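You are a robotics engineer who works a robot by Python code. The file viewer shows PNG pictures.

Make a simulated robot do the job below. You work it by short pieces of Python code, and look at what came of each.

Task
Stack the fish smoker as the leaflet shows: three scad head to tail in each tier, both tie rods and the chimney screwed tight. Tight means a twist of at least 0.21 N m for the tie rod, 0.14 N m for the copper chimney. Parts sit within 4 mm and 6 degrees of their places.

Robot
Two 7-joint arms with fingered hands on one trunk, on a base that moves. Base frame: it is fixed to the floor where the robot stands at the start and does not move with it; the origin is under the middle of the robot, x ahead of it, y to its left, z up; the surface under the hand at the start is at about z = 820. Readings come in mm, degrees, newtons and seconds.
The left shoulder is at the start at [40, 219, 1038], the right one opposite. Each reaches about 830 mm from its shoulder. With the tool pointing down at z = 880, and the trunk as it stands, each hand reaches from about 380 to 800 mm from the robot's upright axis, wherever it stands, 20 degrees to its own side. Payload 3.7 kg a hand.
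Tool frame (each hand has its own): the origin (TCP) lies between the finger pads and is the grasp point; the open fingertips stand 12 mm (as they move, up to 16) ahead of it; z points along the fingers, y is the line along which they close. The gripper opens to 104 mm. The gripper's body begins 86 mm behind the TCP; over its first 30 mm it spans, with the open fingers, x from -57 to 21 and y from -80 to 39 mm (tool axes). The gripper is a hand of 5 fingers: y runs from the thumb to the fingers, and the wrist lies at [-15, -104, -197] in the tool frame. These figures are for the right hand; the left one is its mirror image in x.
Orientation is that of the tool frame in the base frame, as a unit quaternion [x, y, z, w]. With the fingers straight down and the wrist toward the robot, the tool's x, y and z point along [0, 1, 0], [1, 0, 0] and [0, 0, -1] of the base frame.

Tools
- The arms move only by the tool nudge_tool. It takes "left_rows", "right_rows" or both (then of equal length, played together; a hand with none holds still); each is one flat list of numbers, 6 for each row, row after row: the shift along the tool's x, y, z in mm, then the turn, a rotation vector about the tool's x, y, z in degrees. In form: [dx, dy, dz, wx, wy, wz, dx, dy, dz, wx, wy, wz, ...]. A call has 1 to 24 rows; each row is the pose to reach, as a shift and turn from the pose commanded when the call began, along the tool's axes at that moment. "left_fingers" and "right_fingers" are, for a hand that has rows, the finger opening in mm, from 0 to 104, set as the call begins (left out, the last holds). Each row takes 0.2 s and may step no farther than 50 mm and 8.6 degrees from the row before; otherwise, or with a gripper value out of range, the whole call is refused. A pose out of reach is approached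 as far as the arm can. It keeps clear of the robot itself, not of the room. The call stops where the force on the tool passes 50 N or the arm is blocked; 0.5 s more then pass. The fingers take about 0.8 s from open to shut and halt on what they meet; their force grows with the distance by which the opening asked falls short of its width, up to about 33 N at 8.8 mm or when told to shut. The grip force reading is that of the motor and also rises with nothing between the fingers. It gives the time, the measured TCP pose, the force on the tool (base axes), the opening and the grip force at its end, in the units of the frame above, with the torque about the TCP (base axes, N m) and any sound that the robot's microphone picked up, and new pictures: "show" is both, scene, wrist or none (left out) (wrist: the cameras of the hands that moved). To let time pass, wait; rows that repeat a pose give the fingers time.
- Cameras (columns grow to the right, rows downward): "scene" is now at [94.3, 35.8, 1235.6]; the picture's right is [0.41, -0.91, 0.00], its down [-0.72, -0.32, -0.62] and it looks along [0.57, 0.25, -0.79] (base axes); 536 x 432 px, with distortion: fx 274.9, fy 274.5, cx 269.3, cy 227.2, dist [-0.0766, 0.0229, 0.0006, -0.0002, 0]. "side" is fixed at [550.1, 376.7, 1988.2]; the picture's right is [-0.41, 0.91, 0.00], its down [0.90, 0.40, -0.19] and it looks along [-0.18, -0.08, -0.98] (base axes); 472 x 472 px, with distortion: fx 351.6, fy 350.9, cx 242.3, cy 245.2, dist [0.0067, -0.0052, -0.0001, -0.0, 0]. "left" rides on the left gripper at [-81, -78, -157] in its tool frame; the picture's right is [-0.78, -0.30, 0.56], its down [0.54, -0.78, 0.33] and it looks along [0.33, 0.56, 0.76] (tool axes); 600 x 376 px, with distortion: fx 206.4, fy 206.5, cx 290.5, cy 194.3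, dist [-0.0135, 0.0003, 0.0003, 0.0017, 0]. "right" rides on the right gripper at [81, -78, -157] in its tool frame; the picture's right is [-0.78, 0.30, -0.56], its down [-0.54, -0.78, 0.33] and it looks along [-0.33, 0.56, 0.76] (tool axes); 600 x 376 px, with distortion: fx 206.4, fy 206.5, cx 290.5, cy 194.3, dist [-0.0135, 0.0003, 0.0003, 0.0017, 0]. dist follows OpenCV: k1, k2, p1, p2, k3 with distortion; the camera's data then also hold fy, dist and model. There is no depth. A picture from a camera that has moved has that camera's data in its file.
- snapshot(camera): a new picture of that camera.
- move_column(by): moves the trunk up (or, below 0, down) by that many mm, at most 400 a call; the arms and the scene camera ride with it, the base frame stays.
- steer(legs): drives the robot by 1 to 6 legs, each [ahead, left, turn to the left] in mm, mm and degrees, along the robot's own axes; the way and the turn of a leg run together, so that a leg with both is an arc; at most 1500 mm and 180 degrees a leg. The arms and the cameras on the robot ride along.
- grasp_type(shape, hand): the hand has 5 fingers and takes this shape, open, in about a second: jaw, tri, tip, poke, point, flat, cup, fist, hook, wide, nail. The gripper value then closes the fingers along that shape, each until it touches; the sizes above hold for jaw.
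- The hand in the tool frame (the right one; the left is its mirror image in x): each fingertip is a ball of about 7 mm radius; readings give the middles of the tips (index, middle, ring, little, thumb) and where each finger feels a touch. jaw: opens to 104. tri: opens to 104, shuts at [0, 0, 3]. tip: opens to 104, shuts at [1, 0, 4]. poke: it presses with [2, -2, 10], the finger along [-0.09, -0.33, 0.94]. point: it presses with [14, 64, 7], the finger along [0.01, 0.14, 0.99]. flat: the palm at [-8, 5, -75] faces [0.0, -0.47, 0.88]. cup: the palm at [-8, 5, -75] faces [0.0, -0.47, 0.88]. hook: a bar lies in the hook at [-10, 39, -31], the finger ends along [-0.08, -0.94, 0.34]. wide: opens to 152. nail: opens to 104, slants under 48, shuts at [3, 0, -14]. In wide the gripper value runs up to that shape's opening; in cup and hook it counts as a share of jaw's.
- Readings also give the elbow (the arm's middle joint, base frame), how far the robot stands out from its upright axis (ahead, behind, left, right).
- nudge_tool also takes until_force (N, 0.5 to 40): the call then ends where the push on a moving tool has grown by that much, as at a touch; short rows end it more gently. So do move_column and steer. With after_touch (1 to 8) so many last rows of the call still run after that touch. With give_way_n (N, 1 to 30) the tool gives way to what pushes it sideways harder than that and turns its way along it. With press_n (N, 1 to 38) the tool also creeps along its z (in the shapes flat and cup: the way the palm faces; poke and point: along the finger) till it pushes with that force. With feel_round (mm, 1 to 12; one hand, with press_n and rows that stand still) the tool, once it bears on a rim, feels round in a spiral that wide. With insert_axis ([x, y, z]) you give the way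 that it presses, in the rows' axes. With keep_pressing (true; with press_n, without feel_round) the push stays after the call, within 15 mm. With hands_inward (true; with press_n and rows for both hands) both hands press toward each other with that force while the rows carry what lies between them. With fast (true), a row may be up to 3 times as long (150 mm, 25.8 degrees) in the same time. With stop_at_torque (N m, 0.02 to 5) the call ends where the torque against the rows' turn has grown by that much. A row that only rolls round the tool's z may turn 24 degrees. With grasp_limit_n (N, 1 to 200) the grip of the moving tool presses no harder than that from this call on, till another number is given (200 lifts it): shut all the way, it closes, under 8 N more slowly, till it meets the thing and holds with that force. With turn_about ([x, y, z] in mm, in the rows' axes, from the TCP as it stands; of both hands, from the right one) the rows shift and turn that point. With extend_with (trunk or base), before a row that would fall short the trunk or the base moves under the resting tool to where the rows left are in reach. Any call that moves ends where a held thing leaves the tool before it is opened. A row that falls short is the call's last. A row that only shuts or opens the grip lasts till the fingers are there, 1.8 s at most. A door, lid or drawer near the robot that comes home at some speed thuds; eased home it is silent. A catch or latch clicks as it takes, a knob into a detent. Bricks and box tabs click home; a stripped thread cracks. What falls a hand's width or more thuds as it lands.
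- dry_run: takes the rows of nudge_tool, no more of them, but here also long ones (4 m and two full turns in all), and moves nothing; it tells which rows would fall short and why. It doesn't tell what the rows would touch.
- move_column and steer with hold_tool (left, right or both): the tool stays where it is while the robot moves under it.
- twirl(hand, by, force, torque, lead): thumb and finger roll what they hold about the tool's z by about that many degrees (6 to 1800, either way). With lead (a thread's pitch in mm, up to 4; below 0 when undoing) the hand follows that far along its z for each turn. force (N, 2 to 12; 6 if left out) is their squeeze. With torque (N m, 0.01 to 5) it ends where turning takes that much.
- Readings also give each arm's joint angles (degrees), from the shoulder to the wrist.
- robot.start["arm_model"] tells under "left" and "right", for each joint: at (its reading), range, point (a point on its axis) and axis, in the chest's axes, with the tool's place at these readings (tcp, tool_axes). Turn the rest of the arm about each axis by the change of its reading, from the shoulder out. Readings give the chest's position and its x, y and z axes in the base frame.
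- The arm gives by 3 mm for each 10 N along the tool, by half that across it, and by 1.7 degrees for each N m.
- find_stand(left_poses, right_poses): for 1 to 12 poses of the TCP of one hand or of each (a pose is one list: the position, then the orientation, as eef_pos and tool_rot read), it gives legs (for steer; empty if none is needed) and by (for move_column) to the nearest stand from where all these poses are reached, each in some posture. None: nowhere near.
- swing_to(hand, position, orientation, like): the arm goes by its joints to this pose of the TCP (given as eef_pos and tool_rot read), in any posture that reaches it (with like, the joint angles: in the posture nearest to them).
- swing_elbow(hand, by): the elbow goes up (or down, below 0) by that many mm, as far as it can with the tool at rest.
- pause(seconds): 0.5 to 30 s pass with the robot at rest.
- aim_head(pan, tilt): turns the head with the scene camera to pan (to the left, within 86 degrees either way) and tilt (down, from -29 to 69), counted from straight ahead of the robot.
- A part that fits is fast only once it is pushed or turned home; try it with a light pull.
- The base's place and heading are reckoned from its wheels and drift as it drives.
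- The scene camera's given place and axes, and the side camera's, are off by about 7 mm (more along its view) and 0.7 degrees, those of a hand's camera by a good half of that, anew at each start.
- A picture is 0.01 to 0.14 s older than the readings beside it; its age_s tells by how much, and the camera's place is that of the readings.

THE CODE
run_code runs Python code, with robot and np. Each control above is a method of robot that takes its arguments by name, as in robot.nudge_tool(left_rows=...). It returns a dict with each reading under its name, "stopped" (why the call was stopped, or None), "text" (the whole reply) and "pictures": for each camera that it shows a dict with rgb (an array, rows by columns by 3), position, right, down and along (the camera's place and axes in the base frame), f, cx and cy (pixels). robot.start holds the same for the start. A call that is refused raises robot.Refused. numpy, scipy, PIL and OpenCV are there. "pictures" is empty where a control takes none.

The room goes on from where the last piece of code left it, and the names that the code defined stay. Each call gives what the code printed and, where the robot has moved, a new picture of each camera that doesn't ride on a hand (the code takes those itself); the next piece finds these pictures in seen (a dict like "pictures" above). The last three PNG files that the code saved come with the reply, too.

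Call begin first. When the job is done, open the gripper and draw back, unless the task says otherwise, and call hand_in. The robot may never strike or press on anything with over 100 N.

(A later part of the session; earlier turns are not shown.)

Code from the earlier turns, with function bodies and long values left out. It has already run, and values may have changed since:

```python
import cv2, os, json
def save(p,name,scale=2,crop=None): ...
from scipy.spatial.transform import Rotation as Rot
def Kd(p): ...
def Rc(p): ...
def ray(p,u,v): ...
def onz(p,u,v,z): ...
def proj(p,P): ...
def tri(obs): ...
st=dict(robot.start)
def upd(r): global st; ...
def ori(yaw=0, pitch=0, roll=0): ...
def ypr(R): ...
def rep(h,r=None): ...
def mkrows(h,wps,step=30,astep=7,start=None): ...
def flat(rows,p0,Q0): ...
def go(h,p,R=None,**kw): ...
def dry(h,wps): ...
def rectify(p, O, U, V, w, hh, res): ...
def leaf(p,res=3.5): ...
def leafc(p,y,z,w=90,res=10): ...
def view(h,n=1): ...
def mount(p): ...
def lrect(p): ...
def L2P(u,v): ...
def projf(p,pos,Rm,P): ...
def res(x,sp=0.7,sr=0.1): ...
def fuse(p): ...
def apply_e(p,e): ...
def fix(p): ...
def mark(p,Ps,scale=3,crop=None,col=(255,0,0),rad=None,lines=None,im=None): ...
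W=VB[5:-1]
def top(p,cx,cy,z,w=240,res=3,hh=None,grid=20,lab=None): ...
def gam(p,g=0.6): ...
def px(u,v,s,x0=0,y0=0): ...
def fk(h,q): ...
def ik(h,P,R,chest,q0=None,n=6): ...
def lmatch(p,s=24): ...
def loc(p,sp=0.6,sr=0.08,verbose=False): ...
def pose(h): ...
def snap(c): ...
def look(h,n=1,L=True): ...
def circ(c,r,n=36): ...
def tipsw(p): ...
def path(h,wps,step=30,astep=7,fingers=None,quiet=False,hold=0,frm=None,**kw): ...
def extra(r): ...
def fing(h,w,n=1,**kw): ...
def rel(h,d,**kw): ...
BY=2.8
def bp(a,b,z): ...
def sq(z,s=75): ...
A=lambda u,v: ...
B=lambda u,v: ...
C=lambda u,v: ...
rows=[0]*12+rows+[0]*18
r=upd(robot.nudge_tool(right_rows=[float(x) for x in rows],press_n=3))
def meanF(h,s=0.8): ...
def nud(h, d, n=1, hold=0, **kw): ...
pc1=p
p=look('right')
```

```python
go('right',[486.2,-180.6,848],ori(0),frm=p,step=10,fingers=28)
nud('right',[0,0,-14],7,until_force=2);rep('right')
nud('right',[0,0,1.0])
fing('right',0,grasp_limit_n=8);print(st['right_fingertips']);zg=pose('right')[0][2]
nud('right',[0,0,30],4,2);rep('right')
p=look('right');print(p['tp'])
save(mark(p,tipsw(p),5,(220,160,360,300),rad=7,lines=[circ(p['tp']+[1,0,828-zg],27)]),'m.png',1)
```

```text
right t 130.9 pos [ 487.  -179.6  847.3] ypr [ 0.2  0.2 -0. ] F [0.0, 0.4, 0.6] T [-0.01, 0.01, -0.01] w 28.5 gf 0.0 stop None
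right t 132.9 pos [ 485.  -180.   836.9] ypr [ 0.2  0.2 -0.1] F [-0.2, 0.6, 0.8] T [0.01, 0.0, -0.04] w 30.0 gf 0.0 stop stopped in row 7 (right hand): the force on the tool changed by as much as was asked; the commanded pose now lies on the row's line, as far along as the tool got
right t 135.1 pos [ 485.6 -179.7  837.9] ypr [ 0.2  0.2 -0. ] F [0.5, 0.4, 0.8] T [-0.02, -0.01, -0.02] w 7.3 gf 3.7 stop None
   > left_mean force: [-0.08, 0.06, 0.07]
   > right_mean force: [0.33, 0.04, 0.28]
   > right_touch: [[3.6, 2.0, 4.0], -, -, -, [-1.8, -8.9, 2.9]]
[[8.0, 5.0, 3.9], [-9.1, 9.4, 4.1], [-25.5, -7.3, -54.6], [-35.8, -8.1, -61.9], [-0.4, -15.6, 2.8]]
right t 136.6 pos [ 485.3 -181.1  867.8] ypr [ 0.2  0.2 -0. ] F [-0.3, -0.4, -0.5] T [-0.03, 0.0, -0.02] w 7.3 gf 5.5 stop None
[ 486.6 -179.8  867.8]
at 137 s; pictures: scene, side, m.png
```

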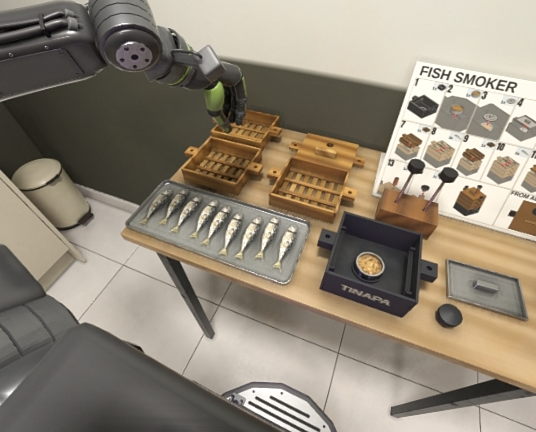

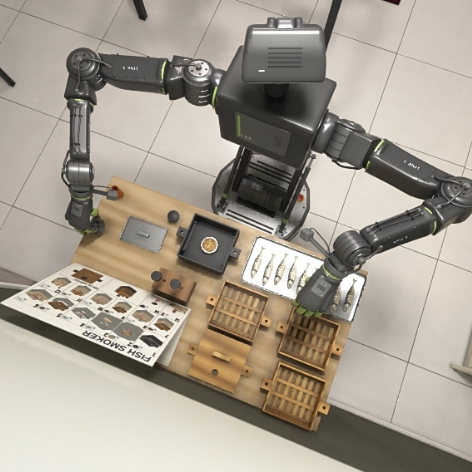

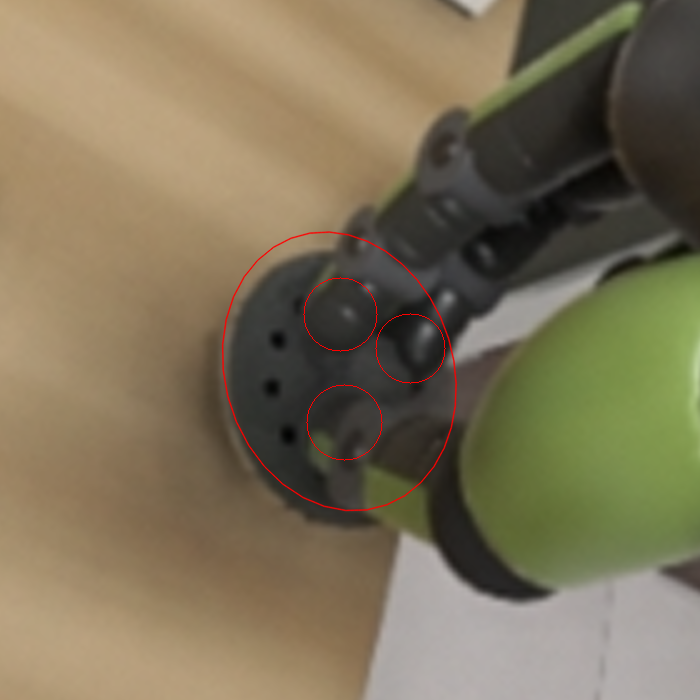

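```python
r=upd(robot.pause(seconds=0.6));extra(r);print(st['right_fingertips'],st['right_finger_force'])
p=look('right',3);print(p['tp'])
s=loc(fix(snap('scene')),3,0.3,True)
save(np.hstack([top(gam(p),487,-181,z,80,8,grid=10) for z in (p['tp'][2]-12,)]+[mark(gam(p),[],8,(250,200,330,280))]),'m2.png',1)
```

```text
> left_mean force: [0.29, -0.1, 0.22]
   > right_mean force: [0.03, 0.13, -0.22]
   > right_touch: [[4.8, 2.0, 2.9], [-5.8, 4.8, 4.0], -, -, [-1.4, -8.5, 3.3]]
[[8.2, 6.0, 3.1], [-9.2, 8.3, 4.2], [-25.7, -4.2, -64.9], [-37.4, -6.2, -69.6], [0.4, -12.6, 2.8]] 6.0
[ 486.6 -179.8  867.8]
166 [0.31, -0.76, 2.32, -0.02, 0.15, 0.07]
at 138 s; pictures: scene, side, m2.png
```

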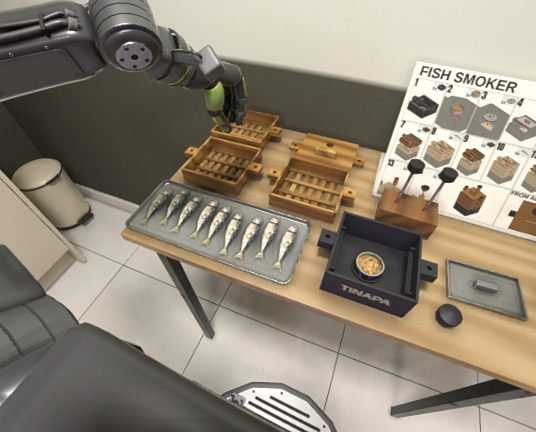

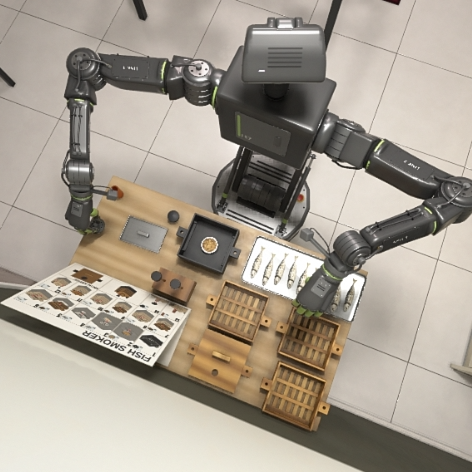

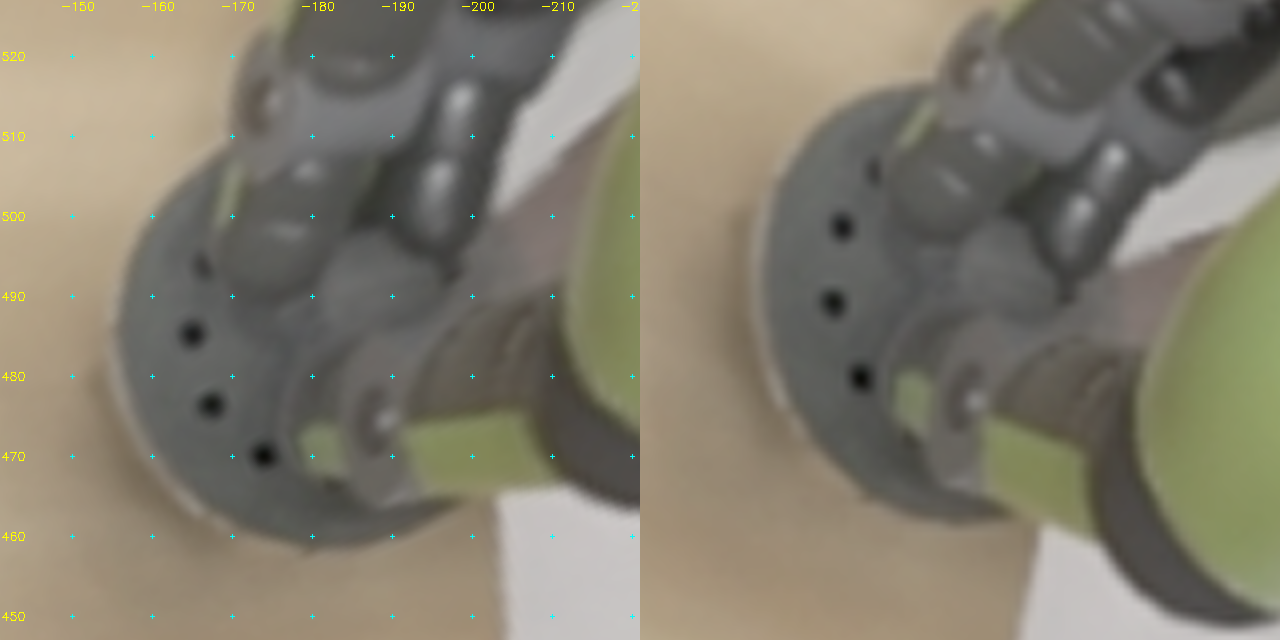

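```python
path('right',[([480,-170,945],ori(0)),([420,20,945],ori(0)),([392,186,945],ori(0)),([392,186,882],ori(0))],step=22,hold=1)
p=look('right');print(p['tp'],p.get('e'))
save(np.hstack([top(gam(p),391,184,z,80,8,grid=10) for z in (p['tp'][2]-12,847)]),'m2.png',1)
```

```text
right t 145.1 pos [396.7 186.7 884.9] ypr [-0.5 -0.   0.3] F [0.8, 0.4, -0.3] T [0.01, 0.01, -0.02] w 8.7 gf 5.1 stop None
   > right_touch: [[3.8, 1.9, 4.3], [-6.1, 4.9, 3.0], -, -, [-0.6, -9.3, 3.9]]
[395.9 187.5 884.3] [-0.1 -0.1  0.4 -0.1  0.  -0. ]
at 146 s; pictures: scene, side, m2.png
```

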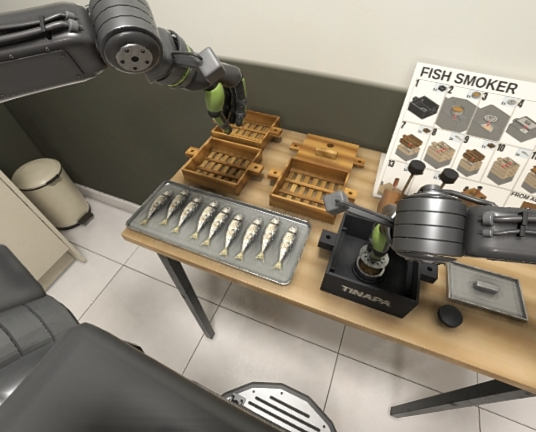

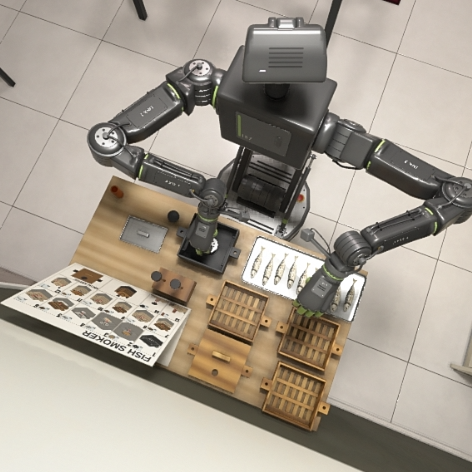

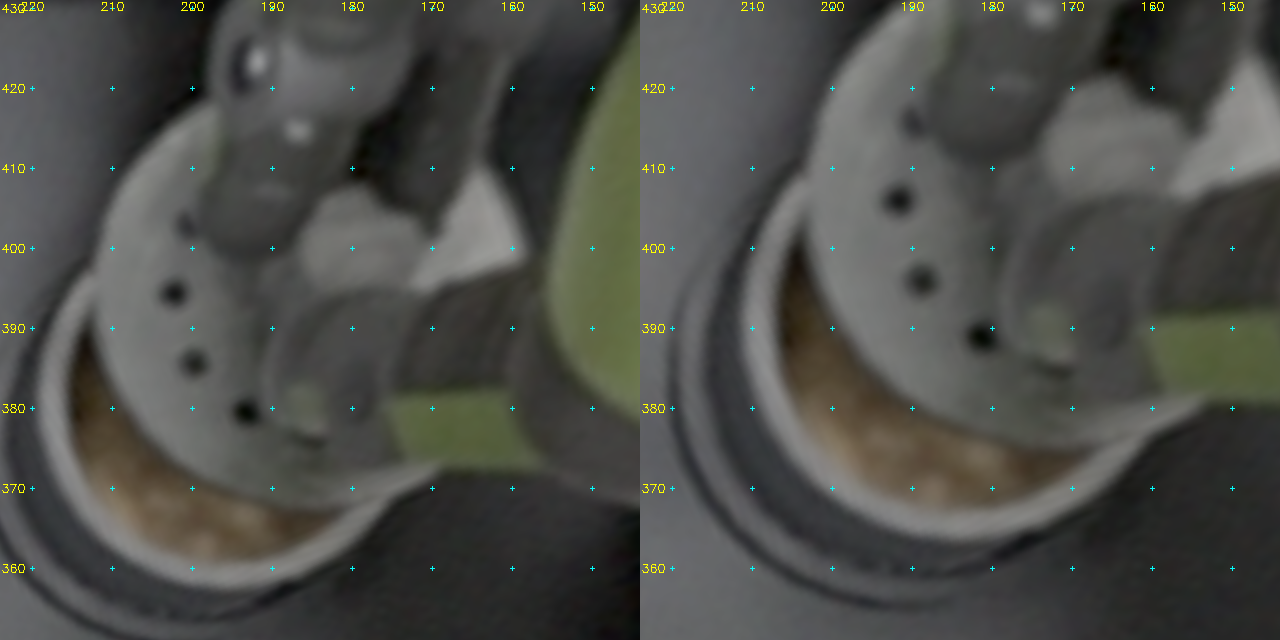

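```python
nud('right',[-4.2,-1.0,-14],2,1)
p=look('right');print(p['tp'])
im1=np.hstack([top(gam(p),391,184,z,80,8,grid=10) for z in (p['tp'][2]-12,847)])
nud('right',[0,0,-14],8,until_force=2);rep('right')
p=look('right');print(p['tp'])
save(np.hstack([im1,top(gam(p),391,184,p['tp'][2]-12,80,8,grid=10)]),'m2.png',1)
```

```text
[391.3 186.1 870.3]
right t 149.1 pos [390.5 186.1 859.3] ypr [-0.5 -0.1  0.4] F [0.3, -0.6, 1.1] T [0.03, 0.0, -0.01] w 6.6 gf 6.4 stop stopped in row 7 (right hand): the force on the tool changed by as much as was asked; the commanded pose now lies on the row's line, as far along as the tool got
[391.5 186.3 860.9]
at 150 s; pictures: scene, side, m2.png
```

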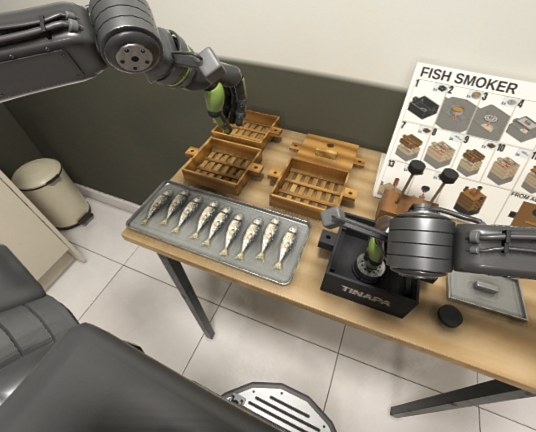

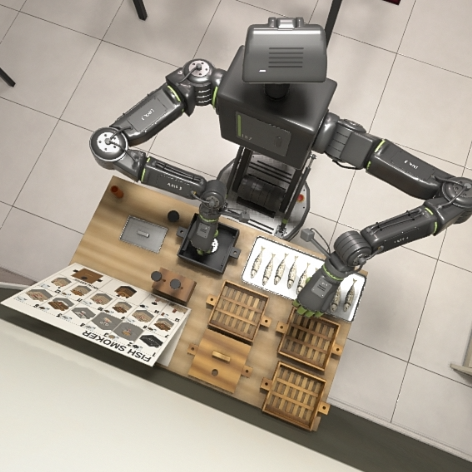

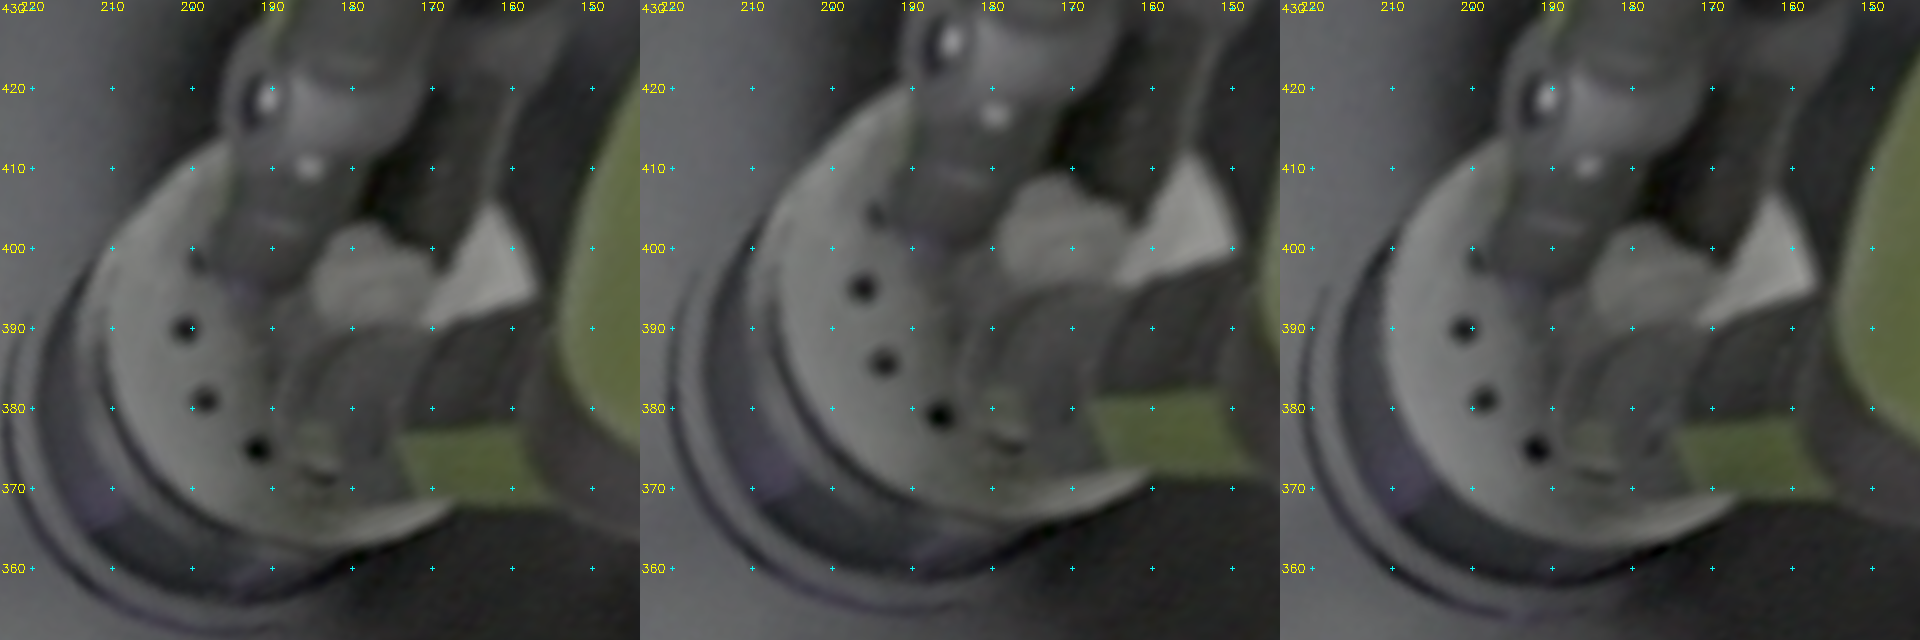

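```python
fing('right',26,2)
go('right',[391,186,945],ori(0),step=15)
pc2=look('right')
def fine(h,P,R,n=1,L=True,**kw):
    for i in range(n):
        p=look(h,L=L);go(h,P,R,frm=p,quiet=True,hold=1,**kw)
    p=look(h,L=L);print('at',p['tp'],ypr(p['tR']));return p
path('right',[([430,20,945],ori(4.7)),([445.8,-38.6,900],ori(4.7))],hold=1)
p=fine('right',[445.8,-38.6,862],ori(4.7))
def rect(c,yaw,a,b):
    Rz=Rot.from_euler('z',yaw,degrees=True);return np.array(c)+Rz.apply([[a,b,0],[a,-b,0],[-a,-b,0],[-a,b,0],[a,b,0]])
save(np.hstack([top(gam(pc2),391,184,849,80,8,grid=10),top(p,446,-38,827,160,4)]),'m2.png',1)
save(mark(p,tipsw(p),4,(120,120,400,330),rad=7,lines=[rect([445.8,-38.6,827],4.7,44.3,70.5),rect([445.8,-38.6,837],4.7,5.5,19)]),'m.png',1)
```

```text
right t 151.1 pos [390.3 186.3 859.2] ypr [-0.5 -0.1  0.4] F [-0.6, 0.4, 0.1] T [0.0, -0.03, 0.0] w 26.9 gf 0.0 stop None
   > left_mean force: [0.06, 0.09, 0.08]
   > right_mean force: [0.05, -0.26, -0.03]
   > heard: snap
right t 152.8 pos [393.1 185.2 946.2] ypr [-0.   0.1 -0.1] F [-0.3, -1.2, 0.7] T [-0.04, 0.01, -0.01] w 26.9 gf 0.0 stop None
right t 156.0 pos [445.9 -37.  902.1] ypr [ 4.9 -0.2 -0.2] F [0.1, 0.2, 0.7] T [-0.01, -0.01, -0.01] w 26.9 gf 0.1 stop None
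at [445.8 -39.1 862.4] [4.9 0.1 0. ]
at 158 s; pictures: scene, side, m2.png, m.png
```

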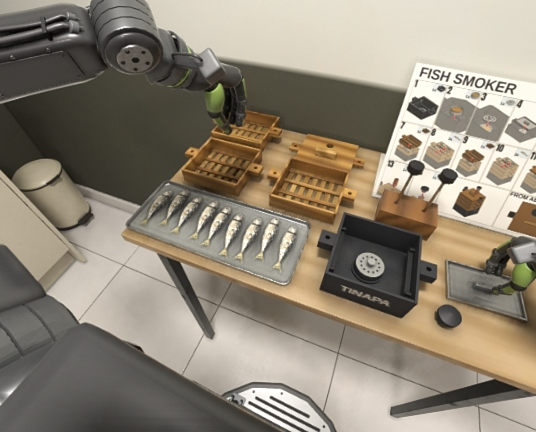

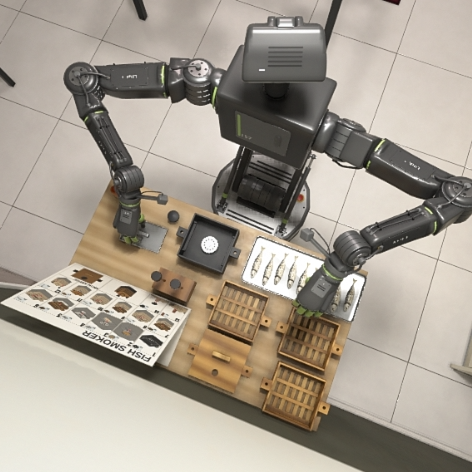

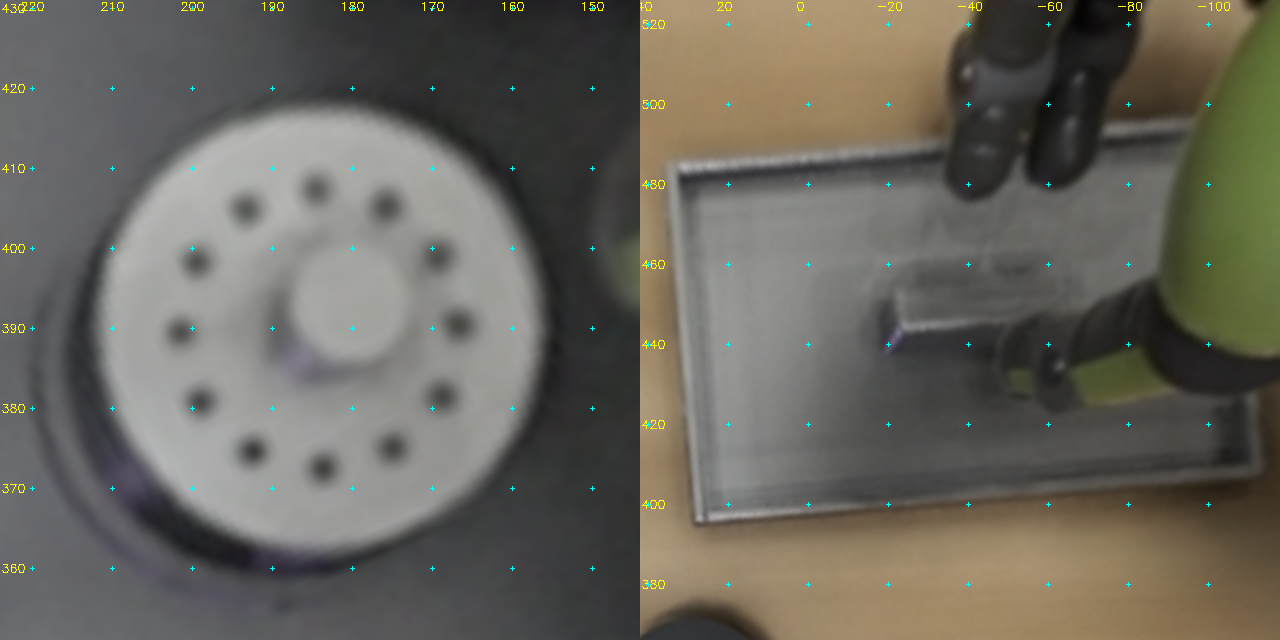

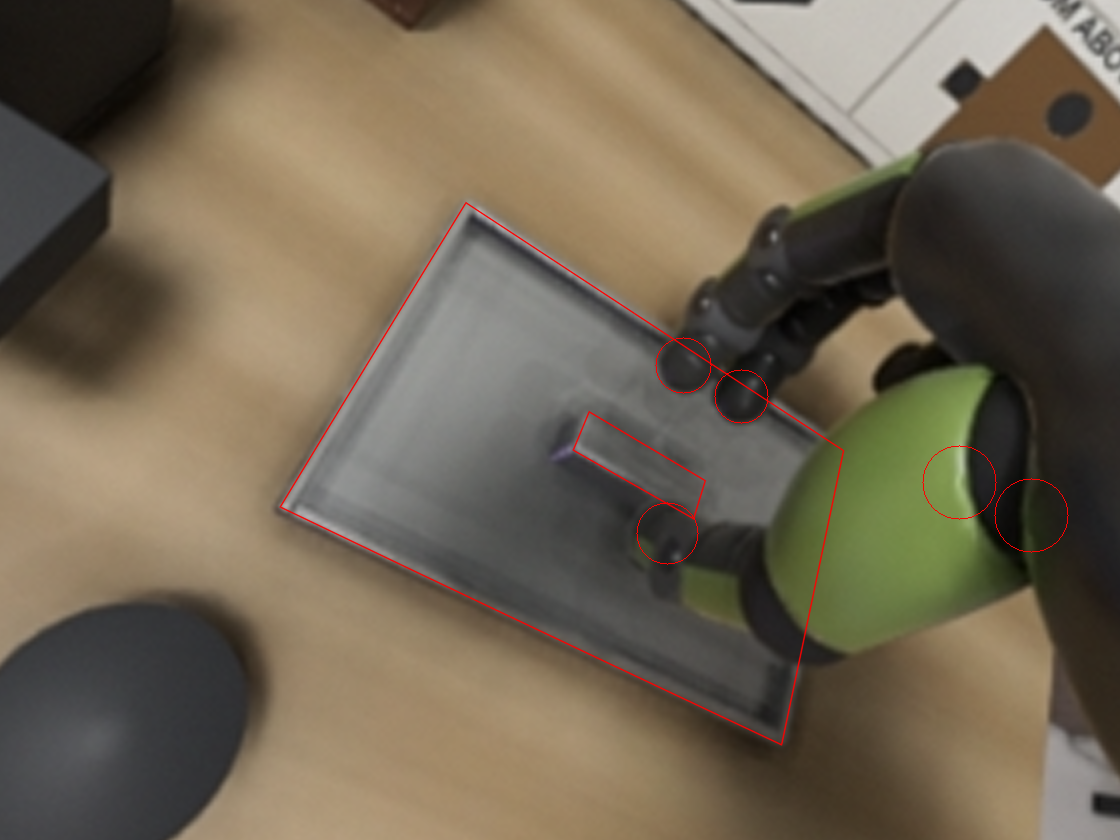

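```python
_nud=nud
def nud(h,d,n=1,hold=0,**kw):
    r=_nud(h,d,n,hold,**kw)
    for l in r['text'].split('\n'):
        if 'heard' in l or 'stopped' in l or 'short' in l: print('   >',l[:160])
    return r
go('right',[445.8,-38.8,844],ori(4.7),frm=p,step=10)
nud('right',[0,0,-14],7,until_force=2);rep('right')
nud('right',[0,0,1.2])
fing('right',0,3,grasp_limit_n=14);print(st['right_fingertips']);p=look('right');zg=p['tp'][2];print(p['tp'])
nud('right',[0,0,30],4,2);rep('right');print(meanF('right'))
p=look('right');print(p['tp'])
save(top(p,446,-38,827+p['tp'][2]-zg,180,6,hh=130,grid=10),'m2.png',1)
```

```text
right t 158.8 pos [446.  -37.6 844.5] ypr [ 4.5 -0.1 -0.1] F [-0.1, 0.4, -0.7] T [0.03, 0.01, -0.01] w 26.9 gf 0.1 stop None
   > stopped in row 7 (right hand): the force on the tool changed by as much as was asked; the commanded pose now lies on the row's line, as far along as the tool go
right t 160.7 pos [446.4 -39.3 834.8] ypr [ 4.5 -0.1 -0.1] F [-0.8, -0.1, -0.4] T [-0.02, 0.0, -0.03] w 27.3 gf 0.0 stop stopped in row 7 (right hand): the force on the tool changed by as much as was asked; the commanded pose now lies on the row's line, as far along as the tool got
right t 162.7 pos [447.4 -38.9 835.8] ypr [ 4.3 -0.   0. ] F [-0.3, 0.3, 0.1] T [0.01, 0.01, -0.03] w 8.4 gf 13.6 stop None
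   > left_mean force: [-0.04, -0.01, 0.15]
   > right_mean force: [0.02, -0.08, 0.12]
   > right_touch: [[9.7, 5.3, 4.6], [-7.3, 5.8, 2.2], -, -, [0.6, -5.9, 2.7]]
[[8.4, 9.7, 3.8], [-8.6, 10.9, 2.6], [-24.5, -6.4, -59.5], [-35.9, -8.0, -66.6], [-0.6, -10.5, 3.7]]
[446.4 -39.  835.5]
right t 164.6 pos [447.2 -39.3 866.3] ypr [ 4.3 -0.   0. ] F [-0.7, -0.5, -1.6] T [-0.03, 0.01, -0.04] w 8.3 gf 13.6 stop None
[ 0.1 -0.1 -0.9]
[446.6 -38.3 865.5]
at 166 s; pictures: scene, side, m2.png
```

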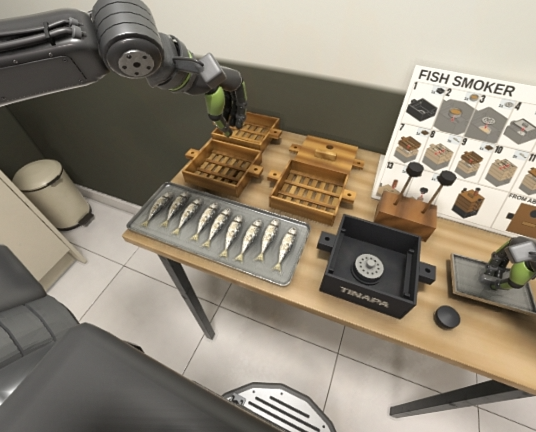

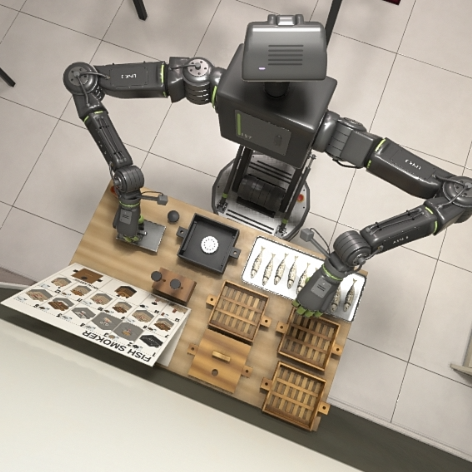

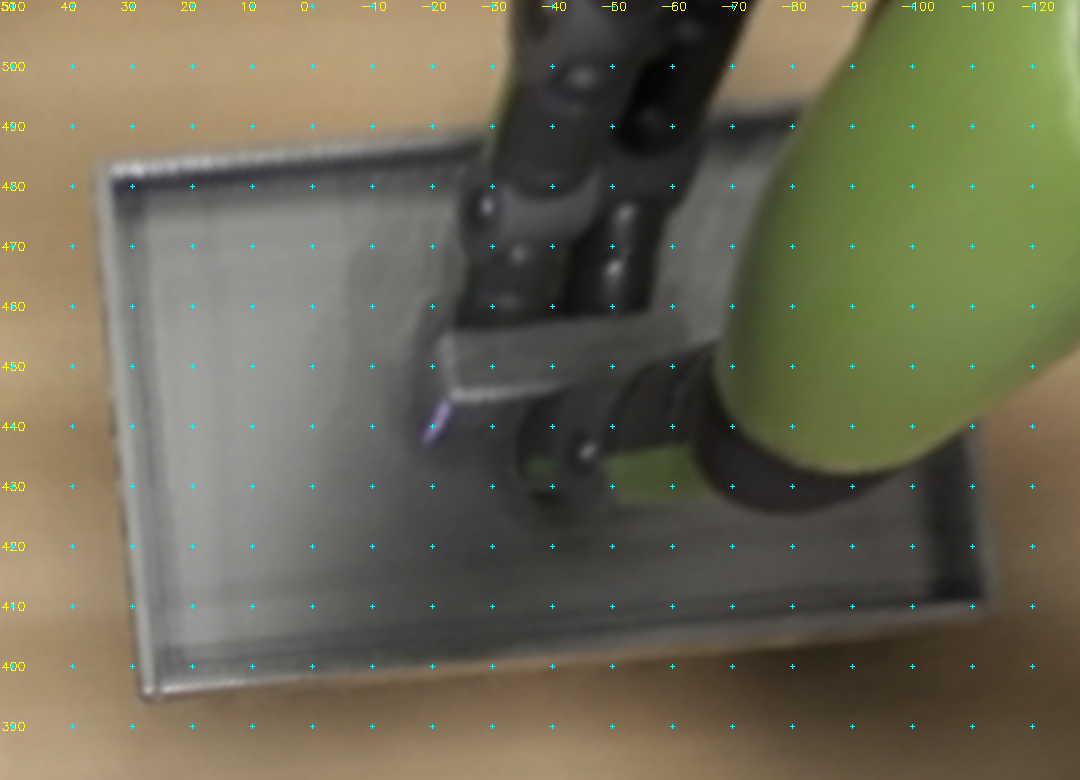

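```python
path('right',[([446,-38,940],ori(4)),([391,184,940],ori(2.4))],step=20,hold=1)
p=fine('right',[391,184,912],ori(2.4))
def btop(p,z,w=230,res=4,hh=180,a0=0,b0=0,g=0.7,grid=10):
    # top view in the firebox's own axes
    c,s=np.cos(np.radians(BY)),np.sin(np.radians(BY))
    im=rectify(gam(p,g),bp(a0+hh/2,b0+w/2,z),[s,-c,0],[-c,-s,0],w,hh,res).copy()
    for a in range(int(np.ceil((a0-hh/2)/grid))*grid,int(a0+hh/2)+1,grid):
        v=int(round((a0+hh/2-a)*res));cv2.putText(im,str(a),(1,v+4),0,0.35,(255,255,0),1)
        for b in range(int(np.ceil((b0-w/2)/grid))*grid,int(b0+w/2)+1,grid):
            u=int(round((b0+w/2-b)*res));cv2.drawMarker(im,(u,v),(0,255,255),cv2.MARKER_CROSS,3,1)
    for b in range(int(np.ceil((b0-w/2)/grid))*grid,int(b0+w/2)+1,grid):
        u=int(round((b0+w/2-b)*res));cv2.putText(im,str(b),(u-10,10),0,0.35,(255,255,0),1)
    return im
save(np.hstack([btop(p,891),btop(p,p['tp'][2]-8.5)]),'m.png',1)
save(np.hstack([btop(pc2,891),btop(pc2,874)]),'m2.png',1)
save(np.hstack([btop(W[16],891),btop(W[5],891)]),'m3.png',1)
```

```text
right t 170.3 pos [388.2 183.2 940. ] ypr [ 2.8 -0.  -0.2] F [0.9, -0.2, -0.8] T [0.02, -0.01, 0.05] w 8.3 gf 13.7 stop None
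   > right_touch: [[8.4, 5.6, 4.3], [-7.9, 5.4, 2.9], -, -, [1.4, -6.0, 3.2]]
   > right_touch: [[9.1, 5.6, 3.9], [-7.8, 6.0, 3.1], -, -, [1.2, -6.0, 3.1]]
at [390.9 183.4 911.9] [ 2.2 -0.2 -0.2]
at 172 s; pictures: scene, side, m.png, m2.png, m3.png
```

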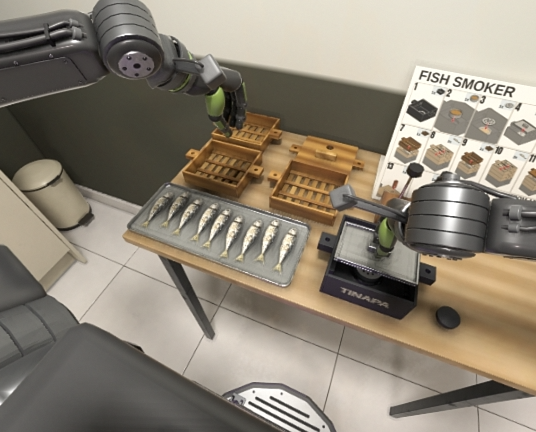

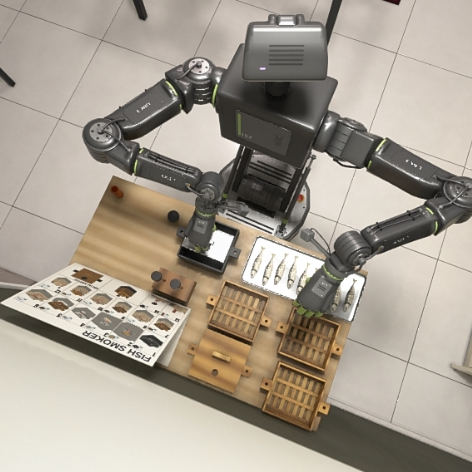

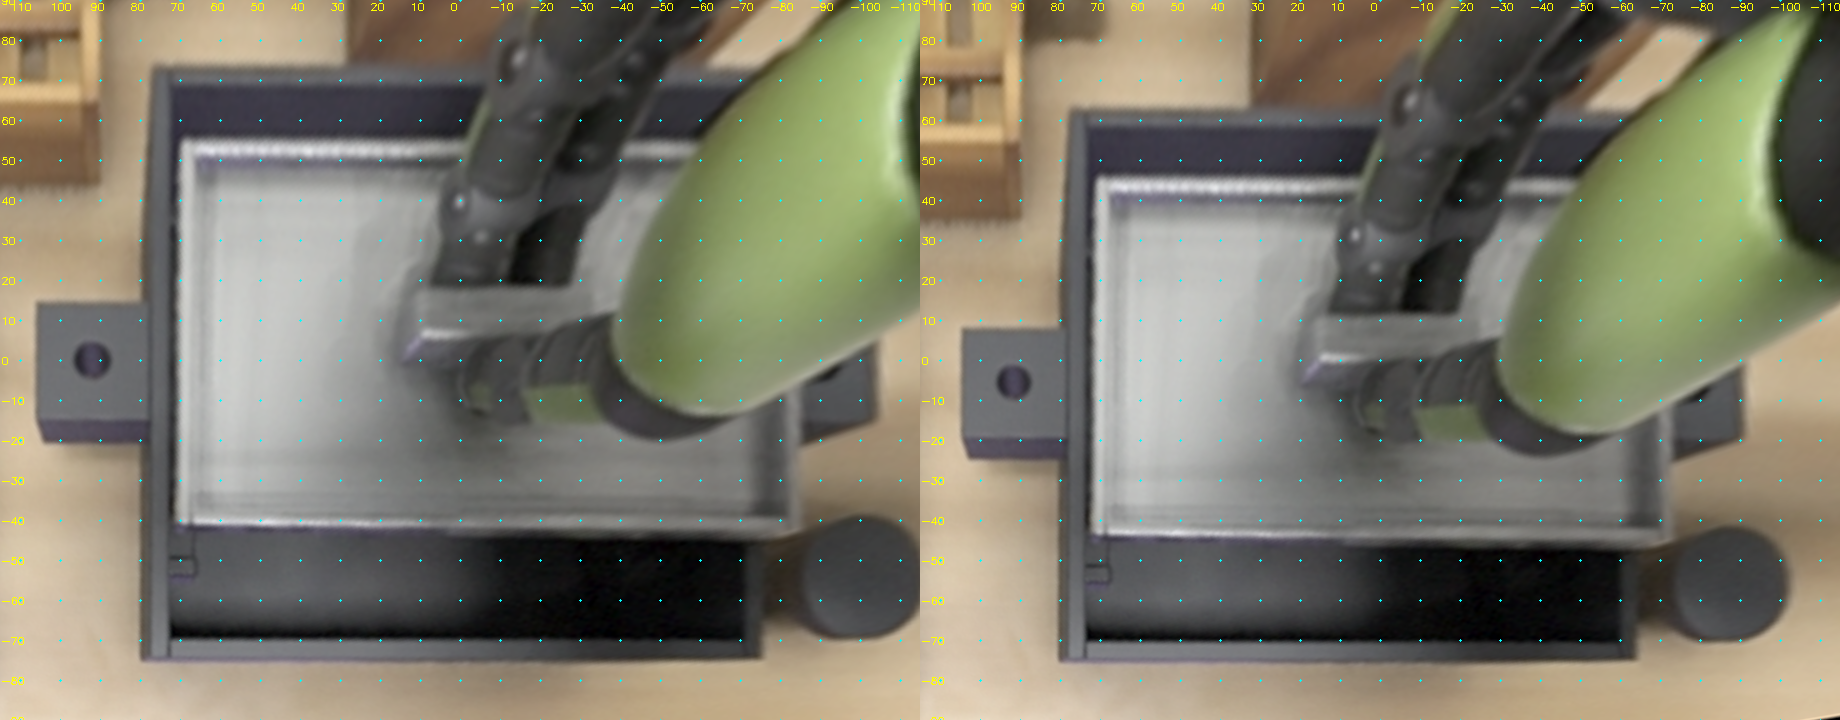

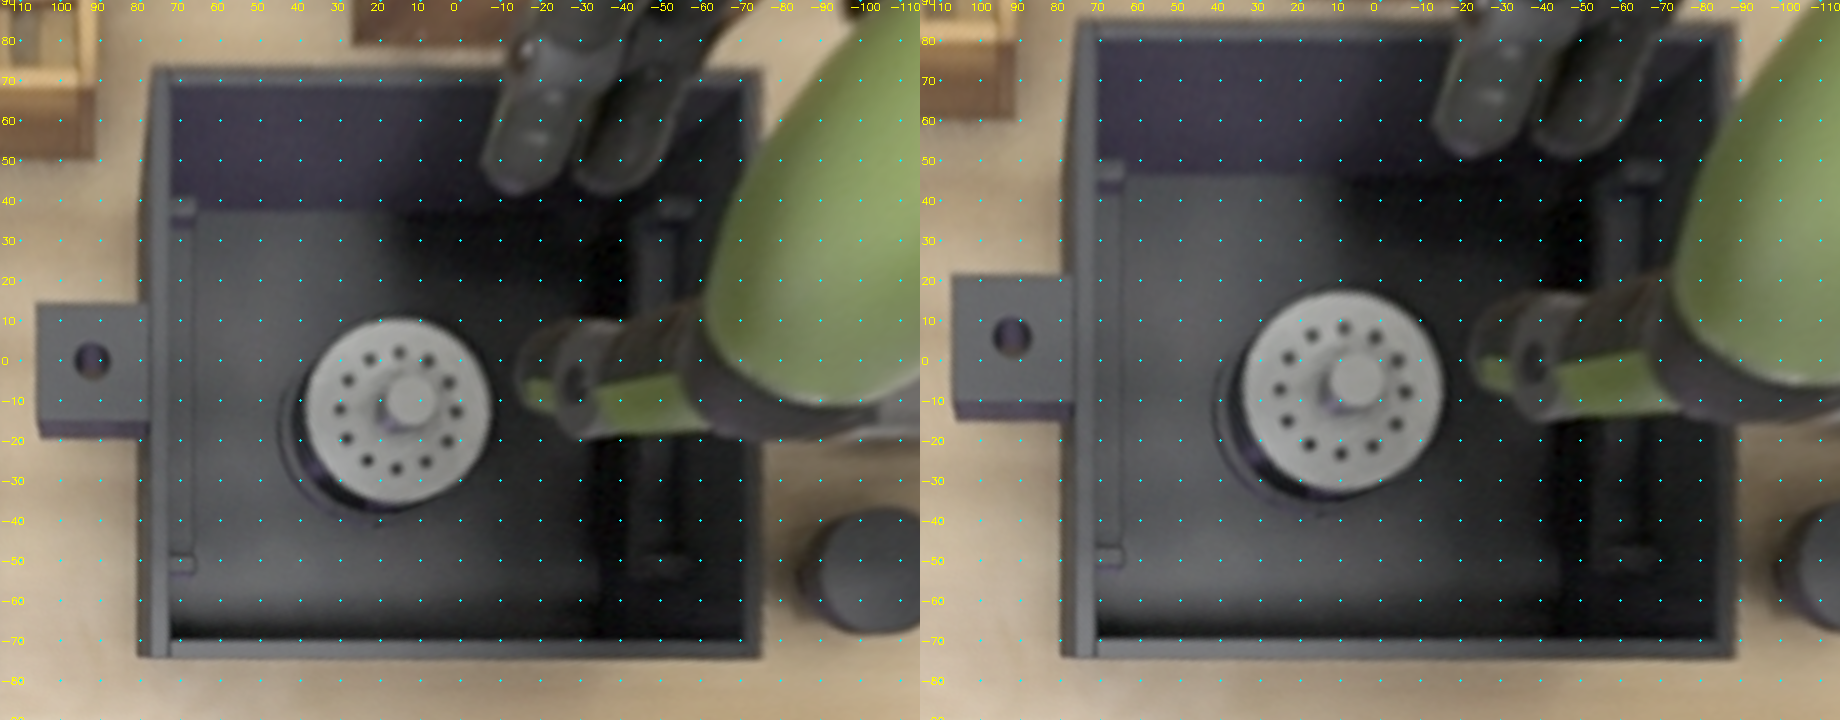

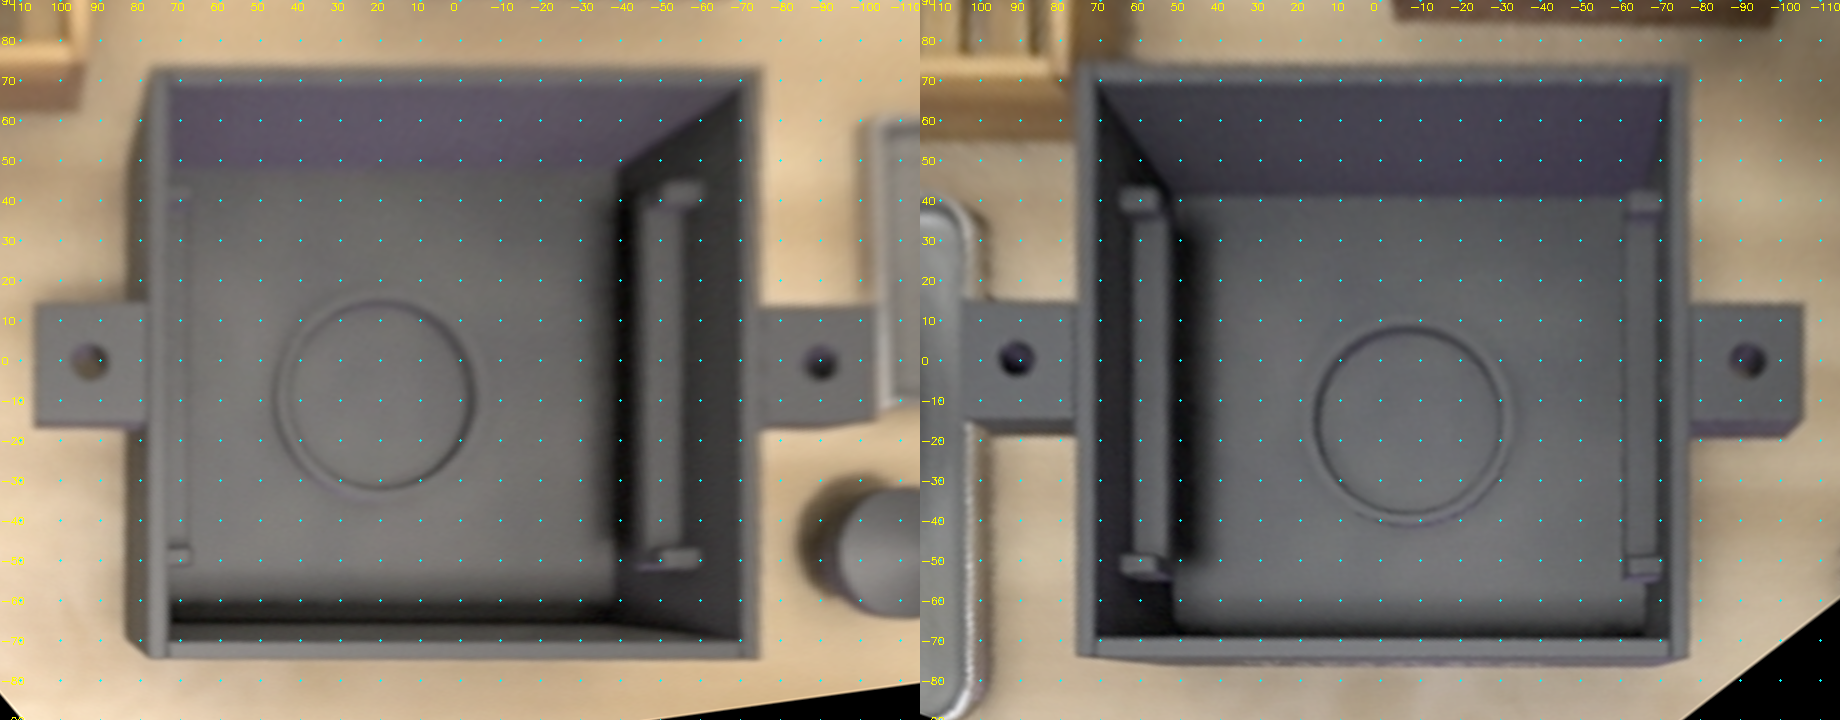

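```python
go('right',p['tp']+[-0.4,0,-5],ori(2.7),frm=p,quiet=True)
nud('right',[0,0,-35],16,until_force=2.5);rep('right')
p=look('right');print(p['tp'])
save(np.hstack([btop(p,p['tp'][2]-8.5,res=6)]),'m.png',1)
```

```text
> right_touch: [[8.5, 4.8, 4.0], [-8.1, 6.1, 2.7], -, -, [1.0, -6.0, 3.0]]
   > stopped in row 15 (right hand): the force on the tool changed by as much as was asked; the commanded pose now lies on the row's line, as far along as the tool g
right t 176.3 pos [390.5 183.4 879.2] ypr [2.8 0.1 0.2] F [1.2, -1.1, 0.7] T [0.01, 0.01, 0.01] w 7.2 gf 14.2 stop stopped in row 15 (right hand): the force on the tool changed by as much as was asked; the commanded pose now lies on the row's line, as far along as the tool got
[390.7 183.6 880. ]
at 177 s; pictures: scene, side, m.png
```

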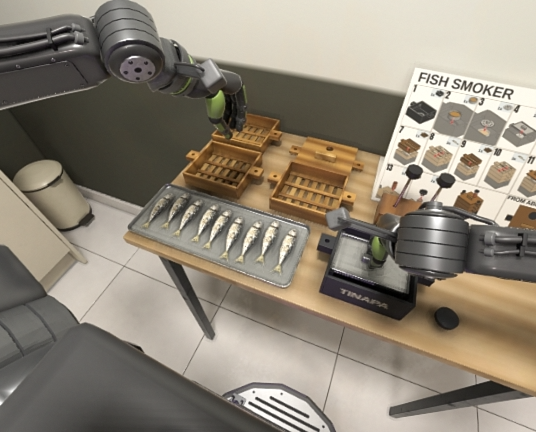

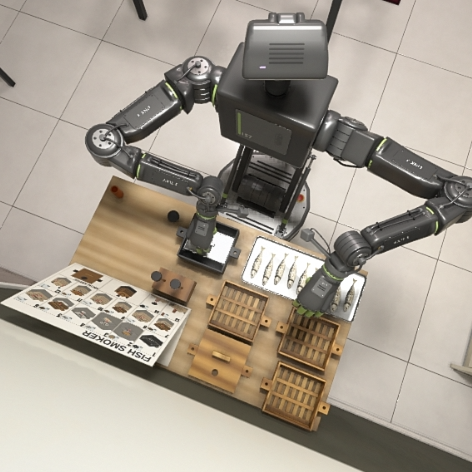

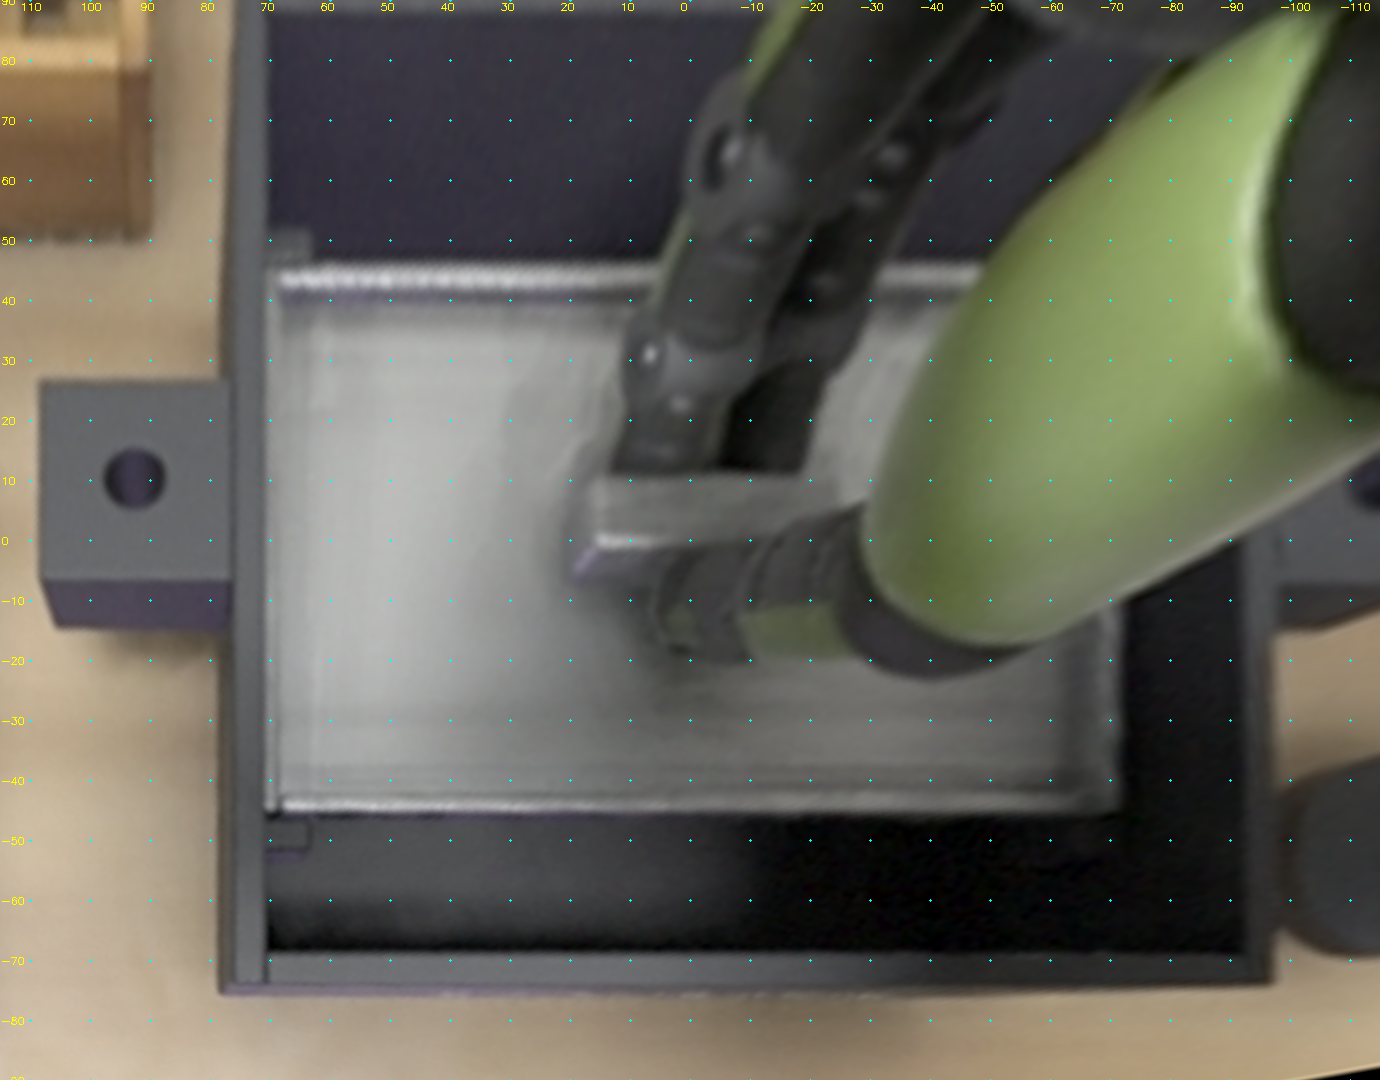

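```python
fing('right',28,2)
go('right',[391,184,960],ori(3),step=15)
pc3=look('right')
go('right',[400,60,1000],ori(30,10))
pc4=look('right')
save(np.hstack([btop(pc3,872),btop(pc4,872)]),'m.png',1)
r=upd(robot.aim_head(pan=8,tilt=52))
print(st['left_joint angles'])
```

```text
right t 178.2 pos [390.3 183.6 879. ] ypr [ 2.8 -0.1  0.4] F [0.4, 0.8, -0.2] T [-0.03, 0.01, 0.0] w 28.0 gf 0.1 stop None
   > left_mean force: [-0.01, -0.21, 0.0]
   > right_mean force: [-0.04, -0.02, 0.12]
right t 179.8 pos [391.4 183.7 960.9] ypr [ 2.9  0.2 -0.1] F [-0.3, -0.5, 0.2] T [0.0, 0.01, 0.01] w 28.0 gf 0.0 stop None
right t 181.9 pos [402.3  59.4 998.8] ypr [30.1 10.2 -0.1] F [0.0, 0.1, -0.1] T [0.0, 0.0, 0.01] w 28.0 gf 0.2 stop None
[-41.0, 109.0, 54.5, 120.2, 78.0, -55.3, 43.8]
at 184 s; pictures: scene, side, m.png
```

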